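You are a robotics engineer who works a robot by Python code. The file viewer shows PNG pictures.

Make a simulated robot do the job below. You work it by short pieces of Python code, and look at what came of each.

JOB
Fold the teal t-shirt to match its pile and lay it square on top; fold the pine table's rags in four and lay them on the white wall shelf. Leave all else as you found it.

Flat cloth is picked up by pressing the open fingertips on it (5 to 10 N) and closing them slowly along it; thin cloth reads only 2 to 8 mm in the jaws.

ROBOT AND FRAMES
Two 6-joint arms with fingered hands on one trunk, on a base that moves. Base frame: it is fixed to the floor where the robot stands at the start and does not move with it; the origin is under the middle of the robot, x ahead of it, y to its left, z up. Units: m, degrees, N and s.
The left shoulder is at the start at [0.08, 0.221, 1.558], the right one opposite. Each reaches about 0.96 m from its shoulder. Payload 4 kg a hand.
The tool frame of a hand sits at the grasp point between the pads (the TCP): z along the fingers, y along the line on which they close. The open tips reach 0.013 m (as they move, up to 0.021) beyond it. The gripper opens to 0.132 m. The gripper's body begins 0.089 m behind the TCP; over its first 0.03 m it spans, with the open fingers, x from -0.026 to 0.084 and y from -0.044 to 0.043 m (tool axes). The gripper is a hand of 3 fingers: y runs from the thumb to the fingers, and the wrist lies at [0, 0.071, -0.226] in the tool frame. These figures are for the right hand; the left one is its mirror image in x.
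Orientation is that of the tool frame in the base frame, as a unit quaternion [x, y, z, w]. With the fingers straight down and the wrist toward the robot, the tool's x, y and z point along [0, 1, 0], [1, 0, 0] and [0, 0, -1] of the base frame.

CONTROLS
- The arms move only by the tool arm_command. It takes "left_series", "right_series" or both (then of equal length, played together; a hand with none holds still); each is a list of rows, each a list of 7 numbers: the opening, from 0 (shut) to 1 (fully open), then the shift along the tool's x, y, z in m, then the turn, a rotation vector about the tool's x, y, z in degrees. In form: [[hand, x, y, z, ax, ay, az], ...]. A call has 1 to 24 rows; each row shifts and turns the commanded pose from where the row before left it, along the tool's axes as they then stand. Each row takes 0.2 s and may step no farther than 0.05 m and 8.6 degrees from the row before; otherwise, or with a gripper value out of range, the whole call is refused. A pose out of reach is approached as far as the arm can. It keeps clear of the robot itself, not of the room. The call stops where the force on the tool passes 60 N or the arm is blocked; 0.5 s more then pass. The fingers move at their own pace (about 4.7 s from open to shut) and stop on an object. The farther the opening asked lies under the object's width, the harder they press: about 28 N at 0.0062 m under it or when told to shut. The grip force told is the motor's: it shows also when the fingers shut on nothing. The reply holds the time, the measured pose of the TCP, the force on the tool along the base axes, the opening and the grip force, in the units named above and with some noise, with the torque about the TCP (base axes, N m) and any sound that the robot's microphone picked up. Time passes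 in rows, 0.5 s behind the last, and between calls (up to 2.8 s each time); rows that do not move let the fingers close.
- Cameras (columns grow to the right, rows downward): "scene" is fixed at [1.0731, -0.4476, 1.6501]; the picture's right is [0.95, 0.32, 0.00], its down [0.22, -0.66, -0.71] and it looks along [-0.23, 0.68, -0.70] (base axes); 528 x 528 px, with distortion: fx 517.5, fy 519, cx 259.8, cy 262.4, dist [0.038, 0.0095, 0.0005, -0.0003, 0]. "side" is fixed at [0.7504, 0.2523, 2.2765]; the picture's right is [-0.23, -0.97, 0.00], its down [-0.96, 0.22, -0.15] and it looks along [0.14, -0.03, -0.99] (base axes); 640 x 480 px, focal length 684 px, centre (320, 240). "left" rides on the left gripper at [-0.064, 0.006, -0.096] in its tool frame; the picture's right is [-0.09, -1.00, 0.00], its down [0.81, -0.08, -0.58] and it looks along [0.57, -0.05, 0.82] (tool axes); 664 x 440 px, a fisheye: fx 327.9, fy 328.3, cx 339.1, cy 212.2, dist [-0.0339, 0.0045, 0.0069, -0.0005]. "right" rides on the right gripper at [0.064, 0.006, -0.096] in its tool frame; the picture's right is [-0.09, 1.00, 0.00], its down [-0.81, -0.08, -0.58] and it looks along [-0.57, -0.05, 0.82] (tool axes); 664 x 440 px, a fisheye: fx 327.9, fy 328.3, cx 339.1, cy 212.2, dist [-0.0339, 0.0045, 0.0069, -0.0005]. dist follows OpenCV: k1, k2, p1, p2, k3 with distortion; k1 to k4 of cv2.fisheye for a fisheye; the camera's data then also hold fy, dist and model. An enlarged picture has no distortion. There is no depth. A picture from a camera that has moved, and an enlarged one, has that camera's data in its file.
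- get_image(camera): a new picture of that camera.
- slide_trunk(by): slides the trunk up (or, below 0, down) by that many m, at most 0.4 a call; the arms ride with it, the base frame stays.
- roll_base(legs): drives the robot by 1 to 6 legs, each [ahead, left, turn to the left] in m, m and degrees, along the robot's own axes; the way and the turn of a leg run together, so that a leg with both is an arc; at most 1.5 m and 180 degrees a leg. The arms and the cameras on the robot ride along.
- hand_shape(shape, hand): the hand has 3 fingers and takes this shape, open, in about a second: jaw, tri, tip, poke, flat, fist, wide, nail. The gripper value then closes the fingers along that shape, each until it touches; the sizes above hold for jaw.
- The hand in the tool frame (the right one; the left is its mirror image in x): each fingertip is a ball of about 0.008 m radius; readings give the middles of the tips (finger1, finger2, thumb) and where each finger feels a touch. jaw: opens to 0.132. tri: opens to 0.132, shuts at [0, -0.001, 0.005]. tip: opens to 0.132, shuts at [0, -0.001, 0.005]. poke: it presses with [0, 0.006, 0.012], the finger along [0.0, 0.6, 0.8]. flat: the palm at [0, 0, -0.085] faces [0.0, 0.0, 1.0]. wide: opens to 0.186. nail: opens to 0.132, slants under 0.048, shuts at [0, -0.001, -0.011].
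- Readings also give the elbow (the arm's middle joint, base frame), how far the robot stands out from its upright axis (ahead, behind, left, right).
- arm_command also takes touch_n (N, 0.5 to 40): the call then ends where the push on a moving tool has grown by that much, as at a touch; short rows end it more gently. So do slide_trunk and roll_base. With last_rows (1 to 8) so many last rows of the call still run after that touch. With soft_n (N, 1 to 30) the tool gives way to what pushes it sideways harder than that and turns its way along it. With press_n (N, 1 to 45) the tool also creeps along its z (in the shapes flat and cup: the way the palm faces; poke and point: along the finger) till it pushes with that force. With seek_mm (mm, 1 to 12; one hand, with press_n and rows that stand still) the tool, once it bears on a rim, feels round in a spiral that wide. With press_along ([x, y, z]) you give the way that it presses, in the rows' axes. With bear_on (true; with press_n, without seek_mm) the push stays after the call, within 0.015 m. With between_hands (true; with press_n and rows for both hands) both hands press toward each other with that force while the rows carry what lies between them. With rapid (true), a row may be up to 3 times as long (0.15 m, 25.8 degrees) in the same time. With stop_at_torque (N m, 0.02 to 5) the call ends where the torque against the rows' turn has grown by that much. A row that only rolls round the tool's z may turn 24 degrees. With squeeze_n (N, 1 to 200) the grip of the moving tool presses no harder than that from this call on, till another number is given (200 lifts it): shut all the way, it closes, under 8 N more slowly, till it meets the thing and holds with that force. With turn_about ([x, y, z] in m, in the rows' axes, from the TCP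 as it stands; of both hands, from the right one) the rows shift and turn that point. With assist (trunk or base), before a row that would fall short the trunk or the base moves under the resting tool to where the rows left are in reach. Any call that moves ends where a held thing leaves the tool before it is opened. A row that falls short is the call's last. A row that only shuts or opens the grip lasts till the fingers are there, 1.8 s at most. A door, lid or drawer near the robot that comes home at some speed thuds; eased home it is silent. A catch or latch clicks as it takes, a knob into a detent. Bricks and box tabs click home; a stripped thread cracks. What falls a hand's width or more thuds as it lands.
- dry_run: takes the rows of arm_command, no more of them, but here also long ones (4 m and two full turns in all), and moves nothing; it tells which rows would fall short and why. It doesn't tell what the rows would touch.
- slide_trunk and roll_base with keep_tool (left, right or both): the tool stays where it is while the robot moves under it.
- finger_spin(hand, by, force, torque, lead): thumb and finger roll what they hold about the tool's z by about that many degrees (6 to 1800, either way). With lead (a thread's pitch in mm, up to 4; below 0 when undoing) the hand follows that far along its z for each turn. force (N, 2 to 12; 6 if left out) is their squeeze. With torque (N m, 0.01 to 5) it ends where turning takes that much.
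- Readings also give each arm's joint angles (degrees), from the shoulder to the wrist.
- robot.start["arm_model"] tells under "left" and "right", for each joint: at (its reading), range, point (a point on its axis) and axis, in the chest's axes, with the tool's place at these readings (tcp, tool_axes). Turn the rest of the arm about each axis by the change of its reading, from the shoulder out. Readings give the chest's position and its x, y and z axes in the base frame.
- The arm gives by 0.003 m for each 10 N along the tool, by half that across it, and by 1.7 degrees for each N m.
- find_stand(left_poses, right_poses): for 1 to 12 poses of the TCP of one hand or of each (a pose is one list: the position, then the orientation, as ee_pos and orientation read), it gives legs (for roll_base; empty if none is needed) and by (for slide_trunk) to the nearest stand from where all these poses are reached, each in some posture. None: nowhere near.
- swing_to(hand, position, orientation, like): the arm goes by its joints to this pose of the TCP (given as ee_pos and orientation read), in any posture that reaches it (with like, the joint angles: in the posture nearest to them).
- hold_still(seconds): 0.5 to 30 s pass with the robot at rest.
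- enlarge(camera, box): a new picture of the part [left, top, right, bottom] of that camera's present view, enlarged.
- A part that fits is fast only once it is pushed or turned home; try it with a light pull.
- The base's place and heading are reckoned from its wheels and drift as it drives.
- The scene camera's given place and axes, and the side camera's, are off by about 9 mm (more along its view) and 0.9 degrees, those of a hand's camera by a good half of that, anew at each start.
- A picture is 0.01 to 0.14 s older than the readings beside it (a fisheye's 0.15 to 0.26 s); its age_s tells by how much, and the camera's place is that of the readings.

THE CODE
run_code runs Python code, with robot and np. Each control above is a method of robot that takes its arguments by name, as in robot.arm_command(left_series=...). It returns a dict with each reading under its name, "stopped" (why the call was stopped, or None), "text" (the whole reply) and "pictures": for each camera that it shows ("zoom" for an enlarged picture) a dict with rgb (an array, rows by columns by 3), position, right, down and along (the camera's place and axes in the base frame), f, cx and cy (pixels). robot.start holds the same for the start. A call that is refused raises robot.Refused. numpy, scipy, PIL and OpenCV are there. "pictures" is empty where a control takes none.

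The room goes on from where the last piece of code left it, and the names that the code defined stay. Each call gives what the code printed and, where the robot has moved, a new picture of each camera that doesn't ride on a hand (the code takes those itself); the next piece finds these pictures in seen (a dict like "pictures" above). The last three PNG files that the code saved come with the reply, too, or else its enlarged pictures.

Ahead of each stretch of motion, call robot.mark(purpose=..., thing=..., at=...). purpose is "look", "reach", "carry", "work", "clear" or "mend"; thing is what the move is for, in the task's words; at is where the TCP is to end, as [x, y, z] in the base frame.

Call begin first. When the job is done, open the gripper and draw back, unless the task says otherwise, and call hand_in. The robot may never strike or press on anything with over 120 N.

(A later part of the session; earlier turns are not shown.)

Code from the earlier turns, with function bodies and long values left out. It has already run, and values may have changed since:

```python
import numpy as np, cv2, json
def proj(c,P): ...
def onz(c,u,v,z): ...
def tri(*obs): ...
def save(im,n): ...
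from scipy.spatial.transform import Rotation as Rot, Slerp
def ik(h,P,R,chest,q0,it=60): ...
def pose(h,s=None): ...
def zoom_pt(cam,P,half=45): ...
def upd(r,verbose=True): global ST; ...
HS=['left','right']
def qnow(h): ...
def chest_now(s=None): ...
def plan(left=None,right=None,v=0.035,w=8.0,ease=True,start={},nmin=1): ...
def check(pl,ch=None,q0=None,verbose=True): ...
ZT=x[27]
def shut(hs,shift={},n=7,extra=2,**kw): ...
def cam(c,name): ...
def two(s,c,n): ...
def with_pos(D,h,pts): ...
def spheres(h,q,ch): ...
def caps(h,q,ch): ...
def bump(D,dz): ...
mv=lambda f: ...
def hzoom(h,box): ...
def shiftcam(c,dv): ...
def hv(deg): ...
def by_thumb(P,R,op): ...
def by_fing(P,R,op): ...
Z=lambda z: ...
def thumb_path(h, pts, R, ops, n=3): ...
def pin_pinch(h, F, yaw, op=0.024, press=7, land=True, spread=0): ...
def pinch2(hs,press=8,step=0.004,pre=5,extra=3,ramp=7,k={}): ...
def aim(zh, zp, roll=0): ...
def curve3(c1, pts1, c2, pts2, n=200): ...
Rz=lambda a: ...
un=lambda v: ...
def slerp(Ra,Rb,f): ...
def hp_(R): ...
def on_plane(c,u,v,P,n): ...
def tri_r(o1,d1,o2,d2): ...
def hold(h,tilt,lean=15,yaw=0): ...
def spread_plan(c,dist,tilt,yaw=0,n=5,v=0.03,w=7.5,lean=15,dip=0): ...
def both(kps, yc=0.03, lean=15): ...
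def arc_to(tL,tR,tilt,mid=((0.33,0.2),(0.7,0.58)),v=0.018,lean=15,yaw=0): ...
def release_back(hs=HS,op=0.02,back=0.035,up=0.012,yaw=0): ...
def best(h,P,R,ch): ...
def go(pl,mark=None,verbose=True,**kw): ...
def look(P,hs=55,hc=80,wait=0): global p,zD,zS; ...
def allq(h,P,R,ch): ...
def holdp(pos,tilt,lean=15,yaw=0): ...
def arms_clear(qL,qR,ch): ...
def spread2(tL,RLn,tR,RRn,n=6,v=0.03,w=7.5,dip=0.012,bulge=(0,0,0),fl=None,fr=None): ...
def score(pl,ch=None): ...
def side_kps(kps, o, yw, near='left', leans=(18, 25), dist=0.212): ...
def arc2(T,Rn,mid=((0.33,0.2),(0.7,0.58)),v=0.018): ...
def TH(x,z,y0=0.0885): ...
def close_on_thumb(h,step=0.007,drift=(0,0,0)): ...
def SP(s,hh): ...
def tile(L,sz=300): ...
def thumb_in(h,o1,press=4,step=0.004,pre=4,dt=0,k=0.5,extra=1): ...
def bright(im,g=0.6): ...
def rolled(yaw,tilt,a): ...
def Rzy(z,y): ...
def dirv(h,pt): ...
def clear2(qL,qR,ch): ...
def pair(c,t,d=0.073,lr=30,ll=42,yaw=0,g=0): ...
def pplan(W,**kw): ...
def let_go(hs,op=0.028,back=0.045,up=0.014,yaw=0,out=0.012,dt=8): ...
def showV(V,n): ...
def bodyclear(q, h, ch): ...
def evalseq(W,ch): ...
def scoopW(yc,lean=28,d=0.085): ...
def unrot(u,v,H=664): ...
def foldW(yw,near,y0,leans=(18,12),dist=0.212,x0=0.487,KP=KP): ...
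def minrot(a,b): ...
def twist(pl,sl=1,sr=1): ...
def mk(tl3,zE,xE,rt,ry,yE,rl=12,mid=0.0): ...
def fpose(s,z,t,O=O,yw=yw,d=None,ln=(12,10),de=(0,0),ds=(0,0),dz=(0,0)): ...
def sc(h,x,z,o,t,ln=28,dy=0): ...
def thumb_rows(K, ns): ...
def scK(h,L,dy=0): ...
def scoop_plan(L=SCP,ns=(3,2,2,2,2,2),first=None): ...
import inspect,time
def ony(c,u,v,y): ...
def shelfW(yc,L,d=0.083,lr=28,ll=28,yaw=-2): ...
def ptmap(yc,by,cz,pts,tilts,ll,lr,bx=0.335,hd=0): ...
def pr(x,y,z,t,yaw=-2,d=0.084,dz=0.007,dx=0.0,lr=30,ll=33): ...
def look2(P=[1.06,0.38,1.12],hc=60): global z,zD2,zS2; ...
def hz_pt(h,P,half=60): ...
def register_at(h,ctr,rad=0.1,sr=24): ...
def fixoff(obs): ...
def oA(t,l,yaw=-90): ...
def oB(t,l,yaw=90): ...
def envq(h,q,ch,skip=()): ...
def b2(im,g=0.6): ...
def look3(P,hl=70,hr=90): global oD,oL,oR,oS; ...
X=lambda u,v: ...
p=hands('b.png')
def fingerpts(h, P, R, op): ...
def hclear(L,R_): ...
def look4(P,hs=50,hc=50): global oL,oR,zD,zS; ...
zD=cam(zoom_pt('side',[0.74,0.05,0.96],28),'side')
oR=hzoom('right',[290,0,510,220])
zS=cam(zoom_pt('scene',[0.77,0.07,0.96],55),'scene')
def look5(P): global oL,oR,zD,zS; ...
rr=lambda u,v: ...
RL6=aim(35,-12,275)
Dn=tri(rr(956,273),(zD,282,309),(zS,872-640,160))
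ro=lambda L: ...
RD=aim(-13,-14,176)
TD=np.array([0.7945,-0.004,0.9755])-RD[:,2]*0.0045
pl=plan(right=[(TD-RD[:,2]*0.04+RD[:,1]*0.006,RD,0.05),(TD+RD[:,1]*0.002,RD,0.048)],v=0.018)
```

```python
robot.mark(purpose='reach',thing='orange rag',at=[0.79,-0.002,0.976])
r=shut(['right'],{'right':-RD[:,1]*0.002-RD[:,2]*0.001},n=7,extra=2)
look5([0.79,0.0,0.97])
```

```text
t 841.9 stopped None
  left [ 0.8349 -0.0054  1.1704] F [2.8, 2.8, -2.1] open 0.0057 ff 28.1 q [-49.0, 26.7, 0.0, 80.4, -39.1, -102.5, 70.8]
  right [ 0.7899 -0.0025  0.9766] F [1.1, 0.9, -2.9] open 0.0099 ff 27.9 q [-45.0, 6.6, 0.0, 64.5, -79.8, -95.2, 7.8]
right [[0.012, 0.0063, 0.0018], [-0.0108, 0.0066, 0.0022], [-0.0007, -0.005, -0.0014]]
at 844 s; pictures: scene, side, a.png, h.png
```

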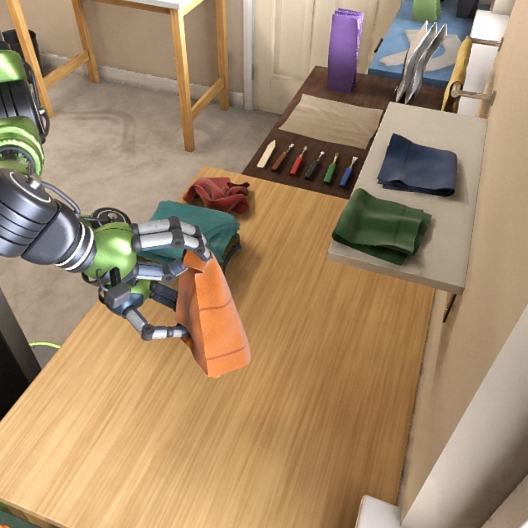

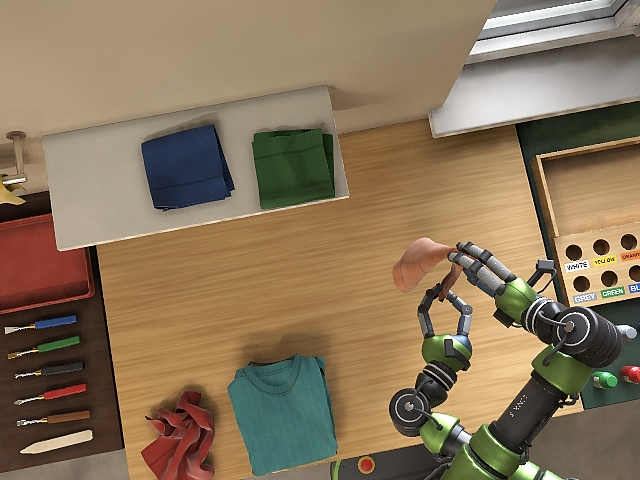

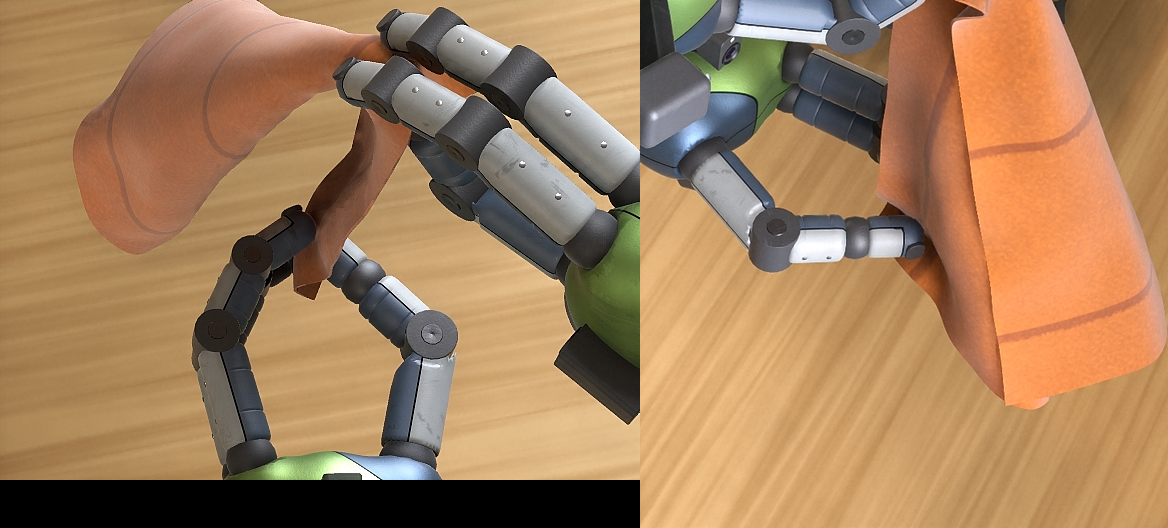

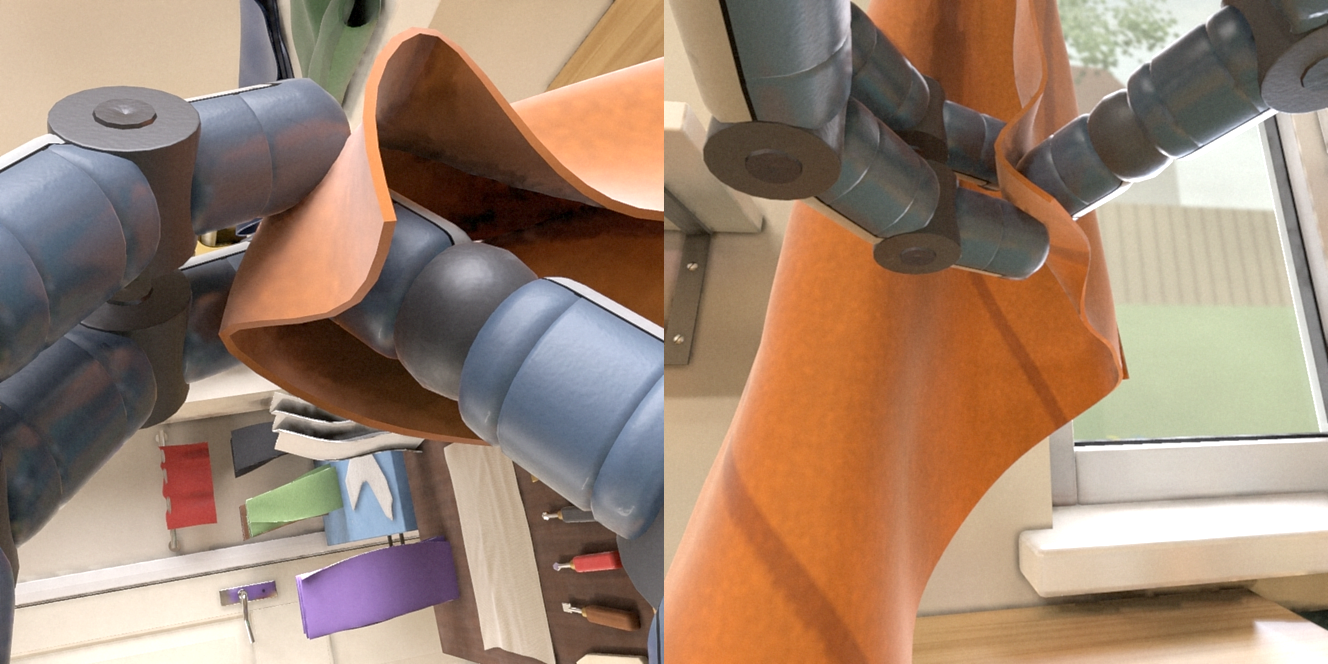

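```python
PL,RL0=pose('left');PR,RR0=pose('right')
O=(0.479,0.03);DO=0.196
Lf,Rf=fpose(0,1.045,42,O,95,DO)
def spreadplan(f1=0.33,f2=0.68,g1=0.33,g2=0.68,a=(0.81,0.0,1.155),b=(0.69,0.0,1.01),c=(0.755,0.005,1.11),d=(0.578,0.015,1.04)):
    return plan(left=[(a,slerp(RL0,Lf[1],f1),0),(c,slerp(RL0,Lf[1],f2),0),Lf],right=[(b,slerp(RR0,Rf[1],g1),0),(d,slerp(RR0,Rf[1],g2),0),Rf],v=0.028,w=7)
for f1,f2,g1,g2 in ((0.33,0.68,0.33,0.68),(0.15,0.5,0.33,0.68),(0.15,0.5,0.2,0.55),(0.1,0.4,0.45,0.8),(0.33,0.68,0.15,0.5)):
    pl=spreadplan(f1,f2,g1,g2);print((f1,f2,g1,g2),score(pl),max(np.linalg.norm(x[0]-y[0]) for x,y in zip(pl['left'],pl['right'])),twist(pl,1,-1)[::3])
```

```text
(0.33, 0.68, 0.33, 0.68) (0, np.float64(3.361726362528671), np.float64(-0.008806972603317975), np.float64(10.466923292696833)) 0.1974512477180399 [45, 48, 42, 28, 12, 0]
(0.15, 0.5, 0.33, 0.68) (0, np.float64(3.28191734979832), np.float64(-0.029901126915451798), np.float64(10.80286169393905)) 0.19737017594547554 [45, 46, 41, 29, 16, 2]
(0.15, 0.5, 0.2, 0.55) (0, np.float64(3.2828543512348602), np.float64(-0.023892045085756), np.float64(9.100298495207028)) 0.19728906143586503 [45, 49, 46, 34, 18, 2]
(0.1, 0.4, 0.45, 0.8) (0, np.float64(3.2664269473111602), np.float64(-0.04690678686470783), np.float64(9.933568362656203)) 0.19785579001390383 [45, 44, 39, 31, 21, 12, 1]
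(0.33, 0.68, 0.15, 0.5) (0, np.float64(3.353400383935849), np.float64(-0.00669543229043628), np.float64(8.604202289135358)) 0.19728906143586503 [45, 52, 48, 32, 17, 2]
at 844 s; pictures: none, as the robot has not moved
```

```python
pl=spreadplan();check(pl)
rng=np.random.default_rng(1)
def mk(x,W0):
    W={}
    for j,h in enumerate(HS):
        W[h]=[]
        for k in range(len(W0[h])-1):
            v=x[(j*(len(W0[h])-1)+k)*6:][:6];P,R,g=W0[h][k];W[h].append((np.array(P)+v[:3]*0.03,Rot.from_rotvec(v[3:]*np.radians(18)).as_matrix()@R,g))
        W[h].append(W0[h][-1])
    return W
def optpath(W0,dmax,iters=250,zmin=None,v=0.04,w=11,tmax=45):
    n=2*(len(W0['left'])-1)*6;x=np.zeros(n);t0=time.time()
    def f(x):
        pl=plan(**mk(x,W0),v=v,w=w,ease=False);bad,mg,cl,dq=score(pl);d=max(np.linalg.norm(a[0]-b[0]) for a,b in zip(pl['left'],pl['right']))
        zz=min(max(a[0][2],b[0][2]+0.0) for a,b in zip(pl['left'],pl['right']))
        return 50*bad+max(0,8-mg)*0.01+max(0,0.035-cl)*6+max(0,d-dmax)*30+0.004*x@x+0.002*len(pl['left']),(round(bad,3),round(mg),round(cl,3),round(d,4),len(pl['left']))
    c,i0=f(x);s=0.5
    for it in range(iters):
        y=x+s*rng.normal(size=n)*(rng.random(n)<0.3);c2,i2=f(y)
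        if c2<c: x,c,i0=y,c2,i2
        if it%80==79: s*=0.7
        if time.time()-t0>tmax: break
    print(it,round(c,3),i0);return mk(x,W0)
Lf,Rf=fpose(0,1.04,46,O,95,DO)
W0={'left':[((0.81,0.0,1.155),slerp(RL0,Lf[1],0.33),0),((0.755,0.005,1.11),slerp(RL0,Lf[1],0.68),0),Lf],'right':[((0.69,0,1.01),slerp(RR0,Rf[1],0.2),0),((0.578,0.015,1.035),slerp(RR0,Rf[1],0.55),0),Rf]}
W=optpath(W0,0.1985,300)
pl=plan(**W,v=0.028,w=7);check(pl);print(score(pl),twist(pl,1,-1)[::3],[np.round(w[0],3) for h in HS for w in W[h]])
```

```text
rows 15 bad [] 0 margin {'left': (3, 4, 7), 'right': (9, 2, 12)} dq {'left': 6, 'right': 10} arms (np.float64(-0.009), 'fore', 'wrist', 6) env (np.float64(0.145), 'R', 'cam', 'table', 0) qend {'left': [-38, 23, 80, 4, -110, 141], 'right': [-35, -35, 138, -3, -95, -53]}
299 0.063 (0, 5, np.float64(0.036), np.float64(0.1974), 10)
rows 17 bad [] 0 margin {'left': (5, 4, 14), 'right': (10, 2, 14)} dq {'left': 6, 'right': 8} arms (np.float64(0.037), 'upper', 'wrist', 7) env (np.float64(0.141), 'R', 'cam', 'table', 0) qend {'left': [-40, 25, 76, 2, -110, 142], 'right': [-30, -36, 137, 1, -90, -56]}
(0, np.float64(4.760193531191604), np.float64(0.036680047030561005), np.float64(8.317896481416383)) [45, 44, 34, 24, 12, 3] [array([ 0.799, -0.002,  1.147]), array([0.753, 0.005, 1.104]), array([0.674, 0.047, 1.04 ]), array([ 0.678, -0.01 ,  1.002]), array([0.573, 0.014, 1.026]), array([0.479, 0.03 , 1.04 ])]
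at 844 s; pictures: none, as the robot has not moved
```

```python
r=go(pl,('work','orange rag','right'))
look([0.58,0.04,0.93],hs=90,hc=120,wait=0.5)
```

```text
rows 17 bad [] 0 margin {'left': (5, 4, 14), 'right': (10, 2, 14)} dq {'left': 6, 'right': 8} arms (np.float64(0.037), 'upper', 'wrist', 7) env (np.float64(0.141), 'R', 'cam', 'table', 0) qend {'left': [-40, 25, 76, 2, -110, 142], 'right': [-30, -36, 137, 1, -90, -56]}
t 848.8 stopped None
  left [0.6743 0.0464 1.0397] F [1.2, -0.6, -1.7] open 0.0046 ff 28.0 q [-39.8, 24.6, 0.0, 76.5, 1.3, -110.4, 142.5]
  right [0.4793 0.0289 1.0402] F [1.0, 1.9, -1.3] open 0.0087 ff 28.0 q [-30.4, -36.7, 0.0, 137.3, 1.0, -89.9, -56.6]
  >> ["left joints allow a turn about the tool's z of: [10.0, -40.0]", "right joints allow a turn about the tool's z of: [40.0, -80.0]"]
at 850 s; pictures: scene, side, a.png, b.png
```

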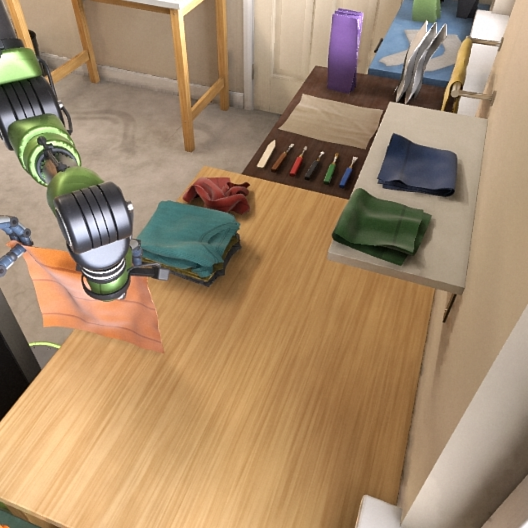

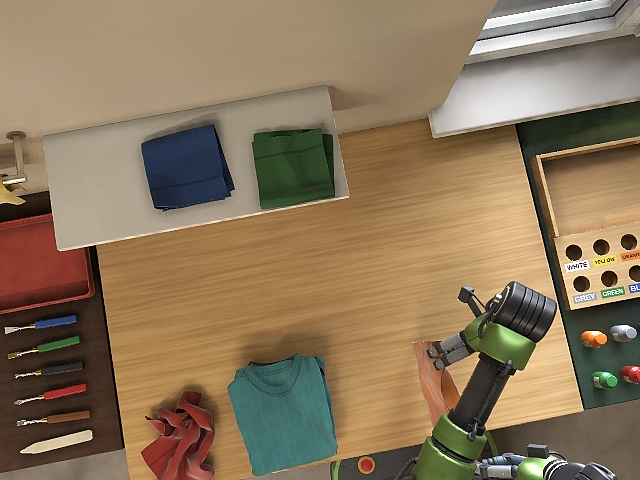

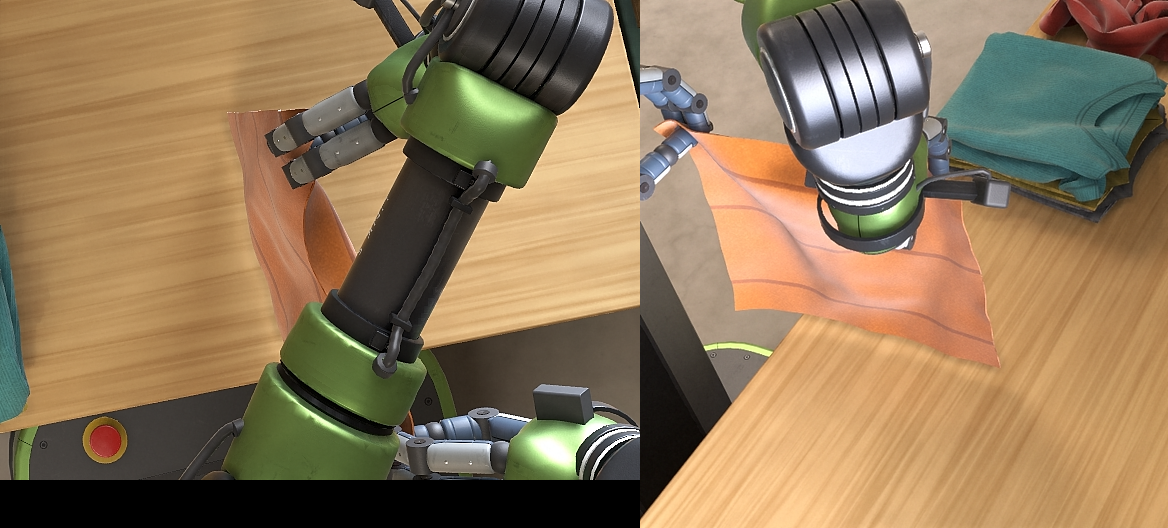

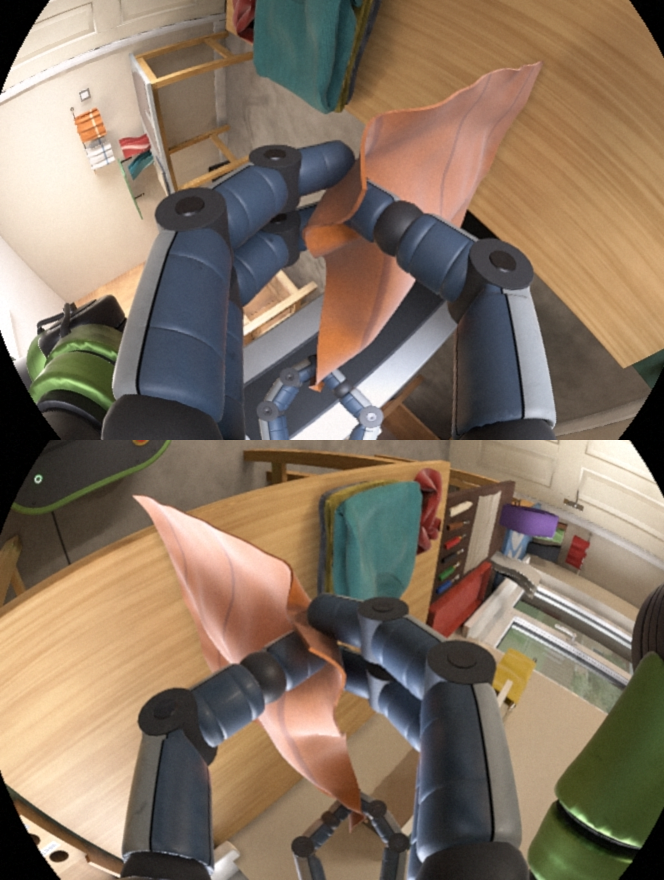

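```python
Bf=tri((zS,999-640,368),(zD,228,113),(p['left'],541,63));Cn=tri((zS,735-640,310),(p['right'],135,56));print(Bf,Cn,np.linalg.norm(Bf[0]-Cn[0]))
oL=hzoom('left',[230,90,450,420]);oR=hzoom('right',[210,90,450,420]);save(np.hstack([b2(oL['rgb'],0.9),b2(oR['rgb'],0.9)]),'h.png')
zS2=cam(zoom_pt('scene',pose('right')[0]+[0.02,0,-0.01],40),'scene');zD2=cam(zoom_pt('side',pose('left')[0],30),'side');two(zD2,zS2,'a.png')
```

```text
(array([0.7044, 0.0547, 0.7973]), [0.0018, 0.0005, 0.0013]) (array([0.4486, 0.0304, 0.804 ]), [0.0013, 0.0013]) 0.25698079441937804
at 850 s; pictures: h.png, a.png
```

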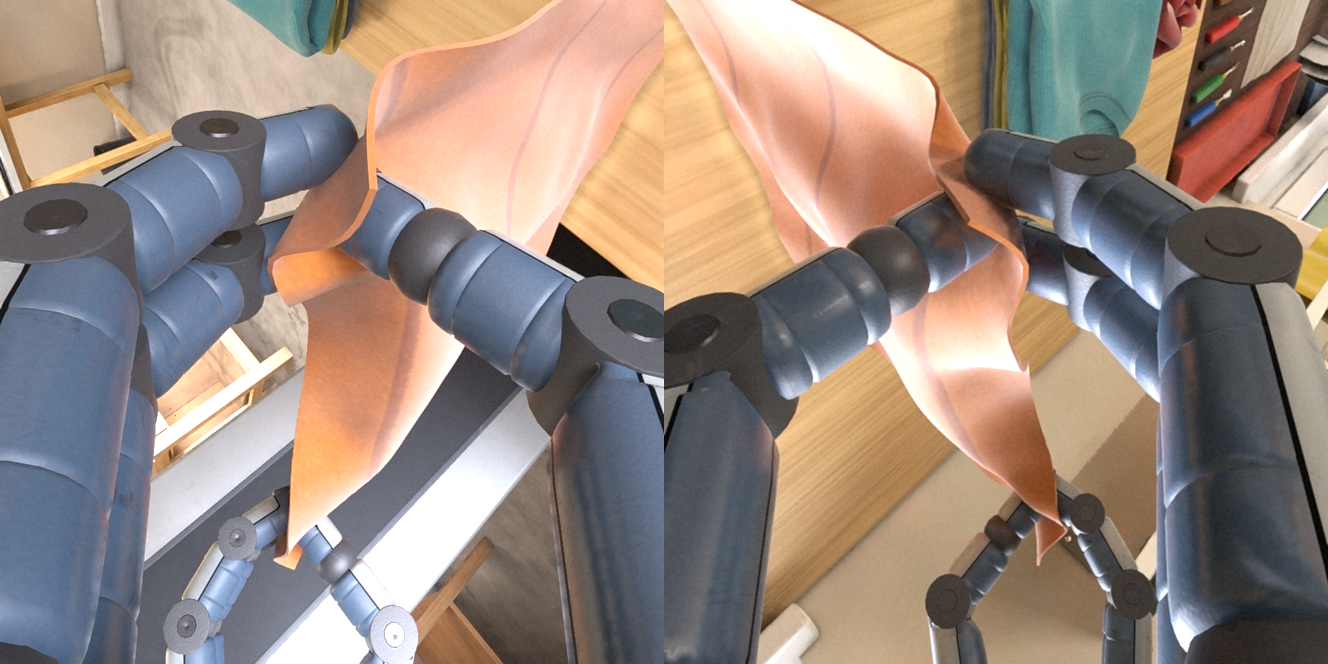

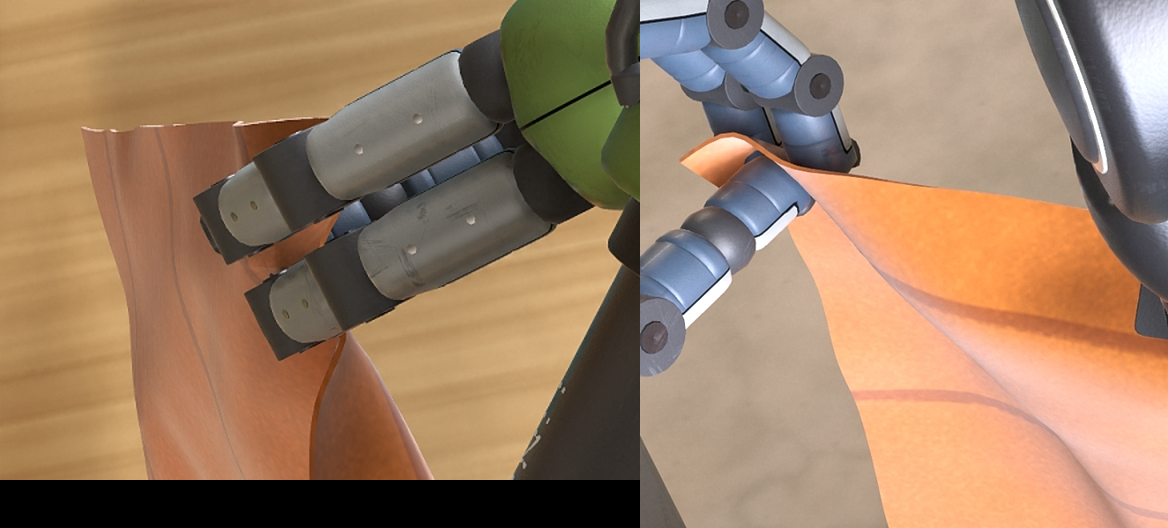

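```python
O=(0.481,0.03);DO=0.2005
W=[fpose(s,zz,t,O,95,DO,dz=(0,d)) for s,zz,t,d in ((0.018,1.016,45,0.003),(0.06,0.981,44,0.003),(0.108,0.935,44,0.002),(0.146,0.894,44,0.001))]
pl=pplan(W,v=0.022)
r=go(pl,('work','orange rag','right'))
look([0.59,0.1,0.82],hs=90,hc=110)
```

```text
rows 12 bad [] 0 margin {'left': (6, 4, 0), 'right': (11, 2, 0)} dq {'left': 2, 'right': 5} arms (np.float64(0.056), 'fore', 'wrist', 11) env (np.float64(0.061), 'L', 'fing', 'pile', 11) qend {'left': [-25, 12, 72, 1, -92, 126], 'right': [-62, -18, 102, -6, -77, -24]}
t 853.4 stopped None
  left [0.6692 0.1933 0.8947] F [1.1, -0.4, -1.5] open 0.0046 ff 27.9 q [-24.9, 11.0, 0.0, 72.5, 0.8, -91.7, 126.5]
  right [0.4676 0.1759 0.8935] F [0.6, 2.3, -0.6] open 0.0087 ff 28.0 q [-63.0, -17.8, 0.0, 102.2, -6.0, -76.8, -23.1]
  >> ["left joints allow a turn about the tool's z of: [50.0, -40.0]", "right joints allow a turn about the tool's z of: [210.0, -120.0]"]
at 853 s; pictures: scene, side, a.png, b.png
```

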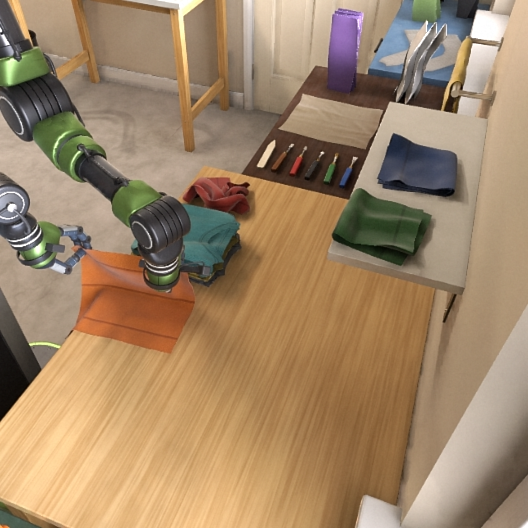

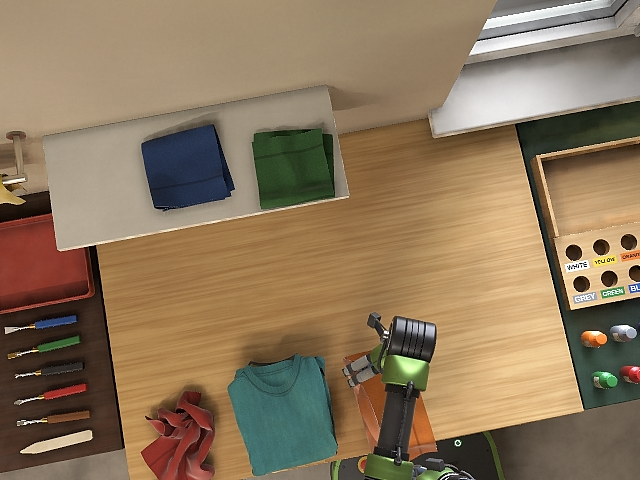

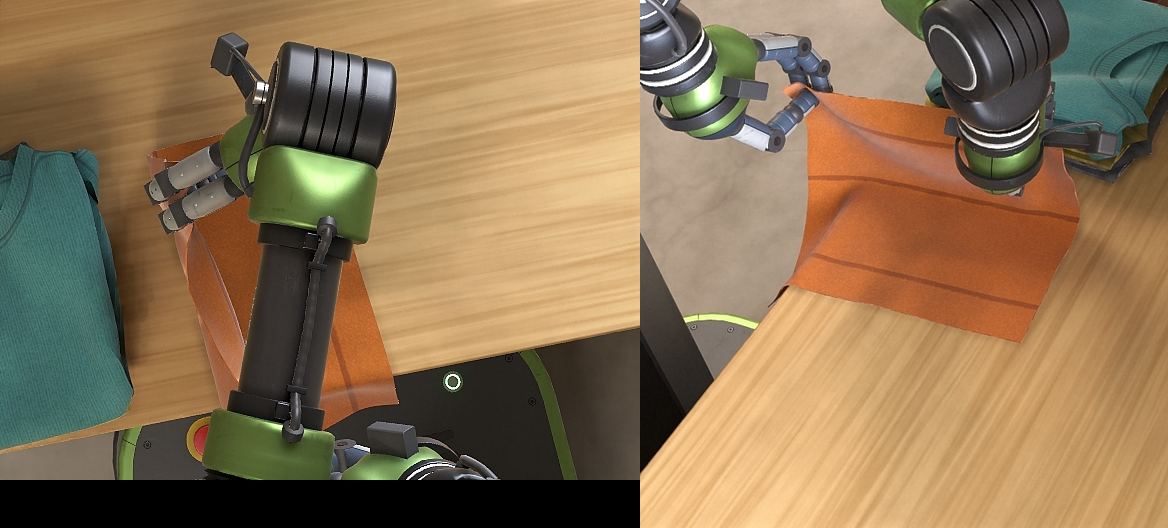

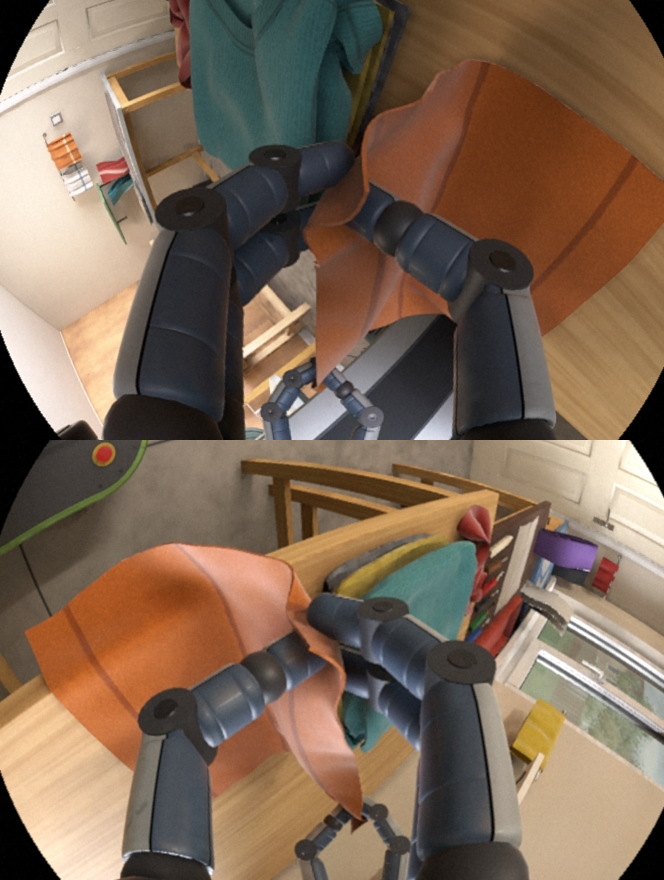

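```python
Ef=onz(zS,1022-640,342,ZT+0.002);En=onz(zS,789-640,286,ZT+0.003);Em=onz(zS,900-640,312,ZT+0.002);print(Ef,Em,En,'near corner',tri((zD,399,403),(zS,768-640,309),(p['right'],27,631-440)),'edge by side',onz(zD,391,365,ZT+0.003),onz(zD,360,255,ZT+0.002))
print('far side',onz(zS,1040-640,305,ZT+0.002),onz(zS,1074-640,240,ZT+0.002),onz(zD,222,134,ZT+0.002),onz(zD,170,148,ZT+0.004))
print('held L corner',tri((oL,376,188),(oR,1037-664,567)),'R corner',tri((oR,968-664,223),(oL,294,569),(zS2,680-640,162)),Lf[0],Rf[0])
```

```text
[0.7134 0.0676 0.7839] [0.6018 0.061  0.7839] [0.4979 0.053  0.7849] near corner (array([0.4666, 0.0499, 0.7433]), [0.0021, 0.0012, 0.002]) edge by side [0.502  0.0543 0.7849] [0.5898 0.0577 0.7839]
far side [0.7113 0.1073 0.7839] [0.7095 0.1828 0.7839] [0.7066 0.1432 0.7839] [0.705  0.1866 0.7859]
held L corner (array([0.7048, 0.0287, 1.0588]), [0.0002, 0.0002]) R corner (array([0.4664, 0.0151, 1.0526]), [0.001, 0.001, 0.0016]) [0.6743 0.0471 1.04  ] [0.479 0.03  1.04 ]
at 853 s; pictures: none, as the robot has not moved
```

```python
oL=hzoom('left',[230,90,450,420]);oR=hzoom('right',[210,90,450,420]);save(np.hstack([b2(oL['rgb'],0.9),b2(oR['rgb'],0.9)]),'h.png')
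zS2=cam(zoom_pt('scene',(pose('right')[0]+pose('left')[0])/2+[-0.02,0,0],62),'scene');save(zS2['rgb'],'a.png')
print([proj(zS2,pose(h)[0]) for h in HS])
```

```text
[array([[497.6878, 283.4547]]), array([[112.575 , 211.1449]])]
at 853 s; pictures: h.png, a.png
```

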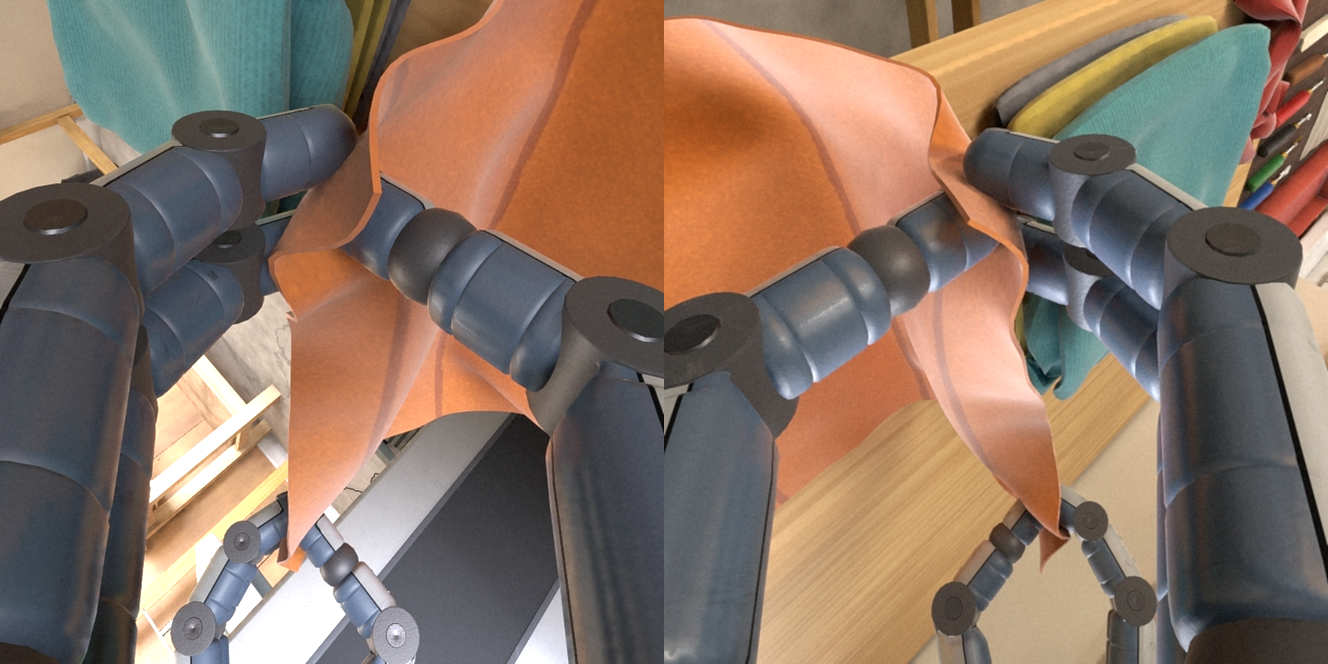

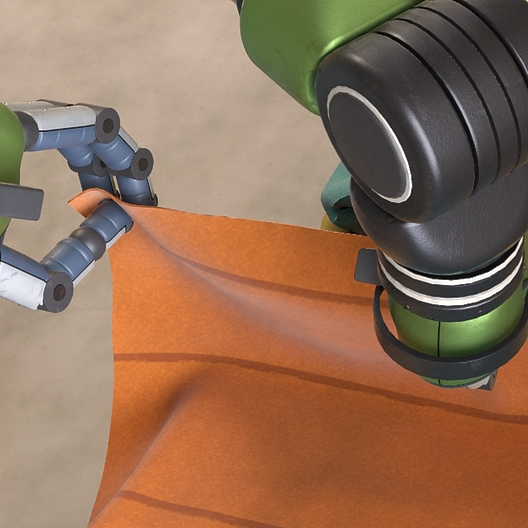

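```python
TL=np.array([0.682,0.1025,ZT+0.028]);TR=np.array([0.478,0.085,ZT+0.027])
Lr,Rr=fpose(0,0,41,O,95)
pl=arc2({'left':TL,'right':TR},{'left':Lr[1],'right':Rr[1]})
ch=chest_now();ch2=(ch[0]-Z(0.06),ch[1]);q0={h:ik(h,*pose(h),ch2,qnow(h))[0] for h in HS};print(q0)
ok,q=check(pl,ch2,q0)
if ok:
    robot.mark(purpose='work',thing='orange rag',at=[round(float(x),3) for x in pose('right')[0]])
    upd(robot.slide_trunk(by=-0.06,keep_tool='both'))
    pl=arc2({'left':TL,'right':TR},{'left':Lr[1],'right':Rr[1]})
    r=go(pl,('work','orange rag','right'))
    look([0.59,0.1,0.80],hs=80,hc=95)
```

```text
{'left': array([ -24.6669,   10.2137,   83.3823,    0.8667, -101.9067,  126.5589]), 'right': array([-62.2563, -18.6497, 112.7978,  -5.565 , -86.5685, -24.9218])}
rows 9 bad [] 0 margin {'left': (14, 4, 0), 'right': (29, 4, 0)} dq {'left': 5, 'right': 2} arms (np.float64(0.05), 'fore', 'fore', 0) env (np.float64(0.061), 'L', 'fing', 'pile', 0) qend {'left': [-33, 22, 53, 4, -81, 133], 'right': [-49, -26, 104, -6, -72, -36]}
t 854.9 stopped None
  left [0.6686 0.1933 0.8956] F [1.7, -0.3, -1.4] open 0.0042 ff 28.3 q [-24.9, 9.6, 0.0, 84.6, 0.9, -102.2, 126.7]
  right [0.468  0.1754 0.8938] F [0.7, 2.6, -1.0] open 0.0087 ff 28.3 q [-62.9, -18.9, 0.0, 113.1, -5.9, -86.6, -24.3]
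rows 9 bad [] 0 margin {'left': (14, 4, 0), 'right': (29, 4, 0)} dq {'left': 5, 'right': 2} arms (np.float64(0.05), 'fore', 'fore', 0) env (np.float64(0.062), 'L', 'fing', 'pile', 0) qend {'left': [-33, 22, 53, 4, -81, 133], 'right': [-49, -26, 104, -6, -72, -36]}
t 857.6 stopped None
  left [0.6819 0.1024 0.8092] F [1.6, -0.1, -0.8] open 0.0042 ff 28.5 q [-32.8, 21.5, 0.0, 53.7, 4.1, -81.6, 133.4]
  right [0.478  0.0841 0.8089] F [0.4, 2.1, -0.9] open 0.0087 ff 28.0 q [-50.1, -26.2, 0.0, 104.4, -6.8, -71.5, -35.3]
  >> ["left joints allow a turn about the tool's z of: [40.0, -30.0]", "right joints allow a turn about the tool's z of: [230.0, -100.0]"]
at 858 s; pictures: scene, side, a.png, b.png
```

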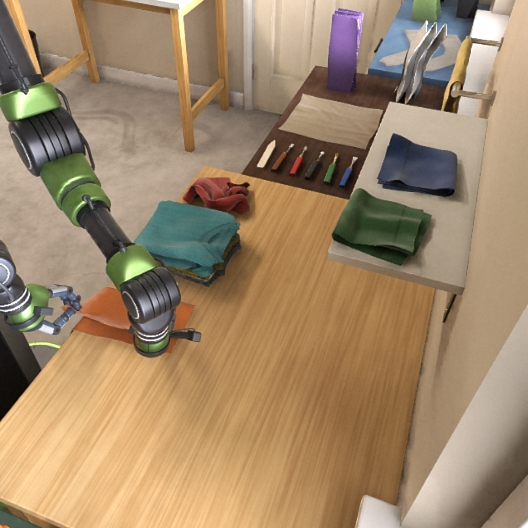

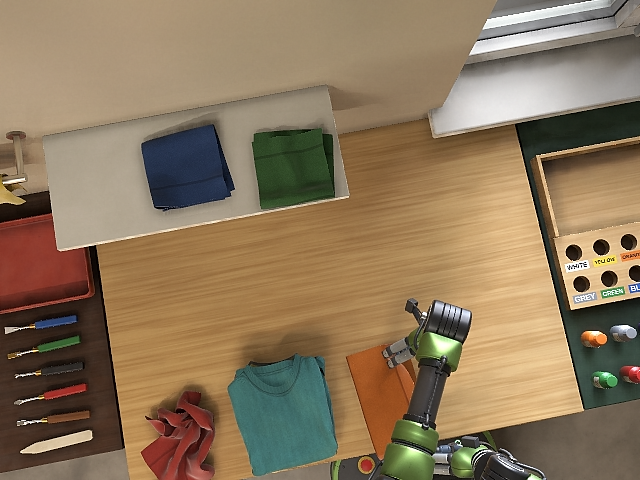

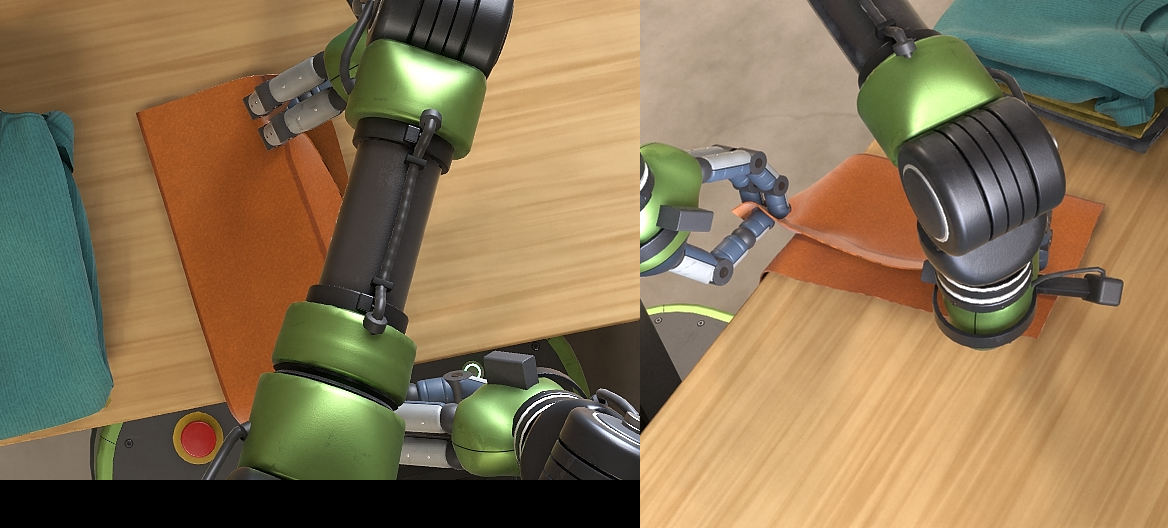

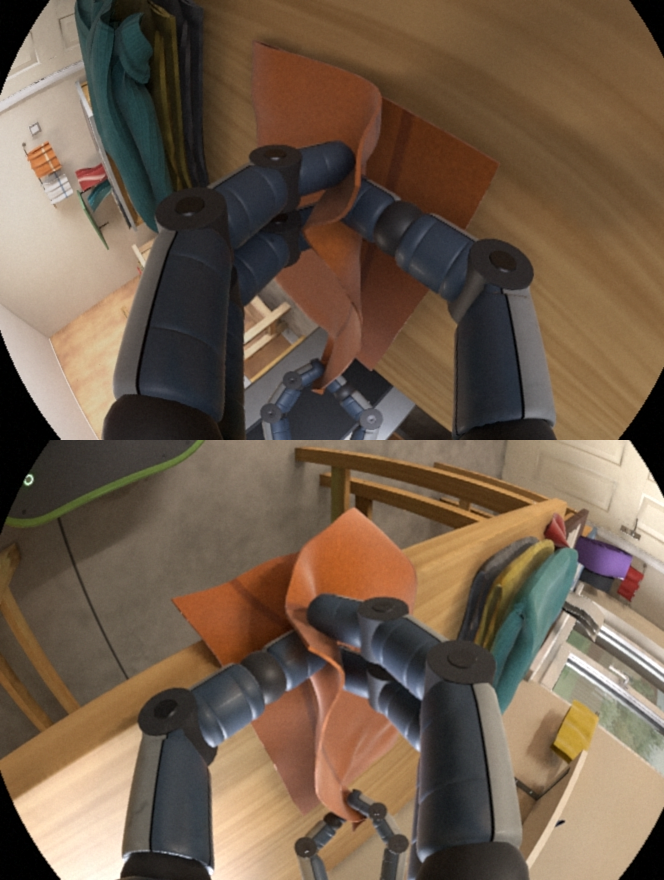

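```python
c1=onz(zD,137,113,ZT+0.005);c2=onz(zD,222,385,ZT+0.006);c3=onz(zS,1104-640,203,ZT+0.005);e1=onz(zS,1037-640,337,ZT+0.002);e2=onz(zS,766-640,271,ZT+0.003)
print(c1,c3,c2,e1,e2,np.linalg.norm(c3-e1),np.linalg.norm(c2-e2))
```

```text
[0.7053 0.1992 0.7869] [0.7079 0.1972 0.7869] [0.5097 0.1833 0.7879] [0.7122 0.0678 0.7839] [0.4952 0.0538 0.7849] 0.12955562057950182 0.13036907367995598
at 858 s; pictures: none, as the robot has not moved
```

```python
pl=let_go(HS,op=0.024,back=0.05,up=0.02,yaw=95,out=0.0,dt=4)
for h in HS: pl[h]=[(P-Z(0.002),R,g) for P,R,g in pl[h]]
r=go(pl,('clear','orange rag','right'))
look([0.59,0.1,0.80],hs=80,hc=95)
```

```text
rows 7 bad [] 0 margin {'left': (32, 5, 6), 'right': (33, 1, 6)} dq {'left': 5, 'right': 7} arms (np.float64(0.1), 'fore', 'wrist', 0) env (np.float64(0.074), 'L', 'palm', 'table', 0) qend {'left': [-39, 32, 39, 2, -81, 140], 'right': [-30, -33, 111, 0, -68, -57]}
t 859.7 stopped None
  left [0.6875 0.0446 0.8365] F [0.8, 0.1, -2.0] open 0.0247 ff 0.1 q [-38.6, 31.2, 0.0, 41.7, 2.3, -81.7, 139.8]
  right [0.4833 0.0256 0.835 ] F [1.0, 2.2, -0.9] open 0.0239 ff 0.1 q [-30.4, -33.2, 0.0, 111.6, -0.3, -68.2, -56.5]
  >> ["left joints allow a turn about the tool's z of: [20.0, -30.0]", "right joints allow a turn about the tool's z of: [270.0, -70.0]"]
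at 860 s; pictures: scene, side, a.png, b.png
```

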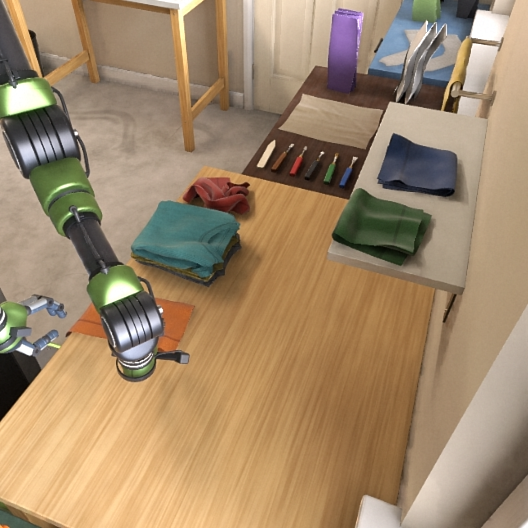

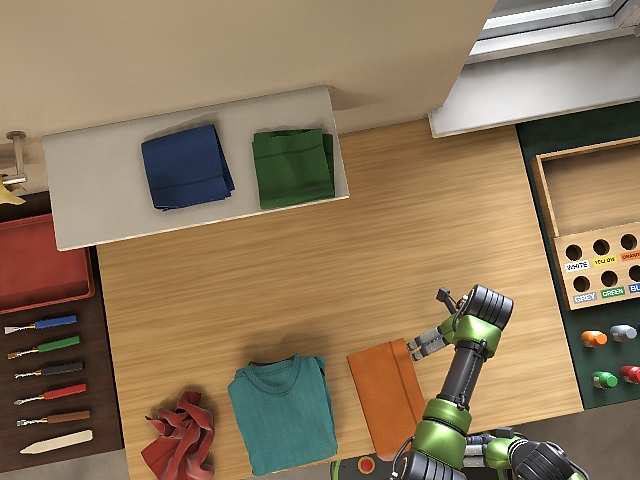

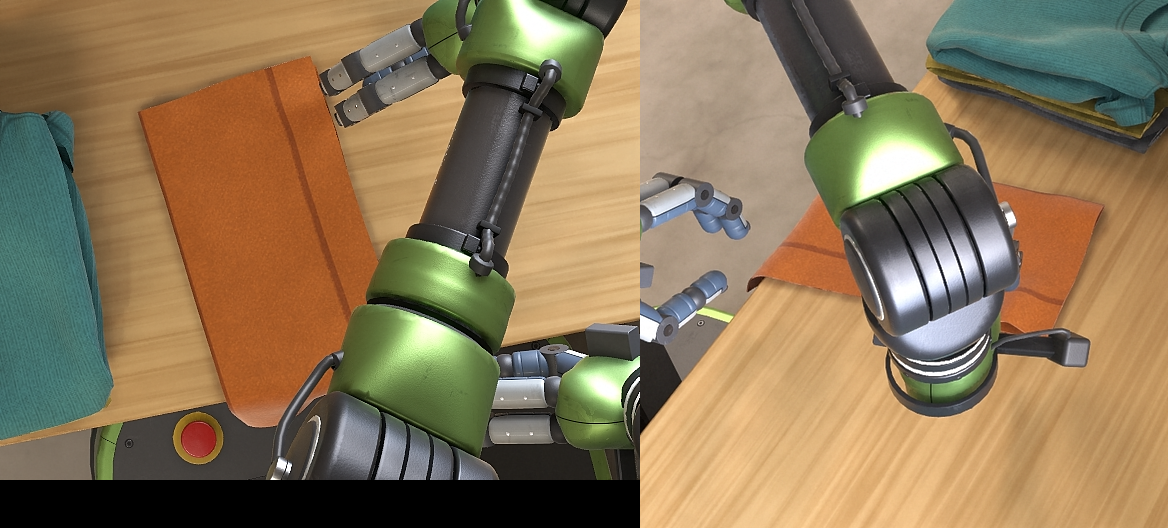

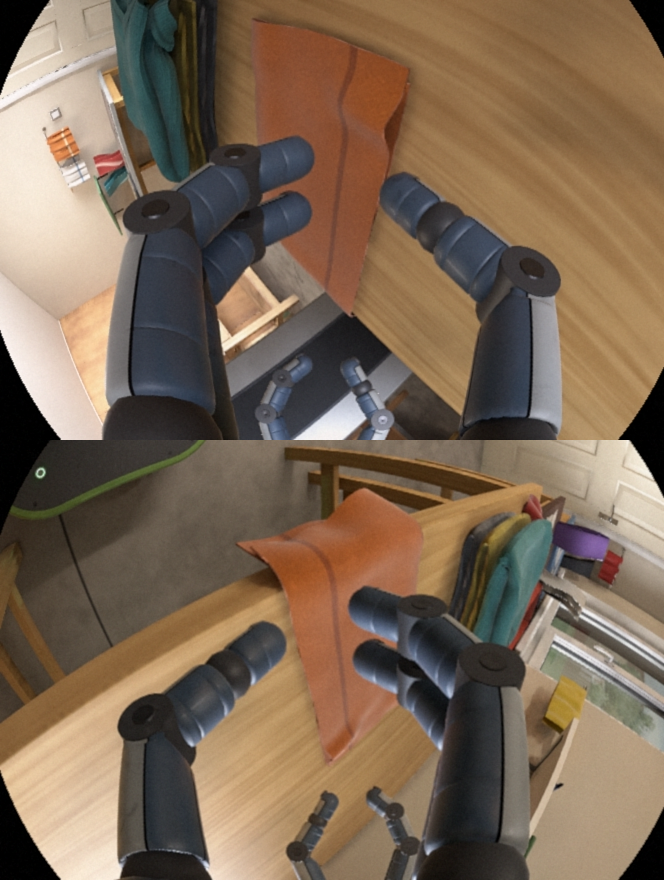

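```python
print('corner',tri((p['right'],238,545-440),(zS,748-640,291)))
print('crease end',tri((p['right'],362,490-440),(zD,238,419)),tri((p['right'],362,490-440),(zD,252,426)))
YS={'left':0.157,'right':0.076}
RS={h:hold(h,62,28,4) for h in HS}
TW={'left':np.array([0.425,0.162,0.722]),'right':np.array([0.425,0.07,0.722])}
Wf={h:(by_thumb(TW[h],RS[h],0.075),RS[h],0.075) for h in HS};print([np.round(Wf[h][0],3) for h in HS],[best(h,*Wf[h][:2],chest_now()) for h in HS])
PL,RL0=pose('left');PR,RR0=pose('right')
W0={'left':[((0.64,0.09,0.885),slerp(RL0,RS['left'],0.3),0.045),((0.52,0.16,0.88),slerp(RL0,RS['left'],0.7),0.065),((0.44,0.17,0.82),slerp(RL0,RS['left'],0.97),0.075),Wf['left']],
    'right':[((0.455,0.0,0.845),slerp(RR0,RS['right'],0.3),0.045),((0.435,0.0,0.82),slerp(RR0,RS['right'],0.7),0.065),((0.43,0.04,0.79),slerp(RR0,RS['right'],0.97),0.075),Wf['right']]}
pl=plan(**W0,v=0.035,w=8);check(pl);print(score(pl))
```

```text
corner (array([0.4741, 0.0456, 0.7546]), [0.004, 0.004])
crease end (array([0.4756, 0.174 , 0.7278]), [0.0018, 0.0018]) (array([0.4711, 0.1651, 0.736 ]), [0.0029, 0.0029])
[array([0.444, 0.165, 0.765]), array([0.444, 0.069, 0.765])] [[51, -45, 90, 35, -54, -92], [-91, -30, 87, -27, -37, 83]]
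rows 19 bad [('left', 15, np.float64(0.343)), ('left', 16, np.float64(0.385)), ('left', 17, np.float64(0.398)), ('left', 18, np.float64(0.401))] 4 margin {'left': (0, 0, 15), 'right': (10, 0, 15)} dq {'left': 49, 'right': 23} arms (np.float64(0.069), 'palm', 'fing', 8) env (np.float64(0.066), 'L', 'fing', 'pile', 13) qend {'left': [-107, -32, 88, -21, -76, 169], 'right': [-91, -30, 87, -27, -37, 83]}
(np.float64(1.5306860581249264), np.float64(0.0), np.float64(0.06948300716381108), np.float64(51.646051860544986))
at 860 s; pictures: none, as the robot has not moved
```

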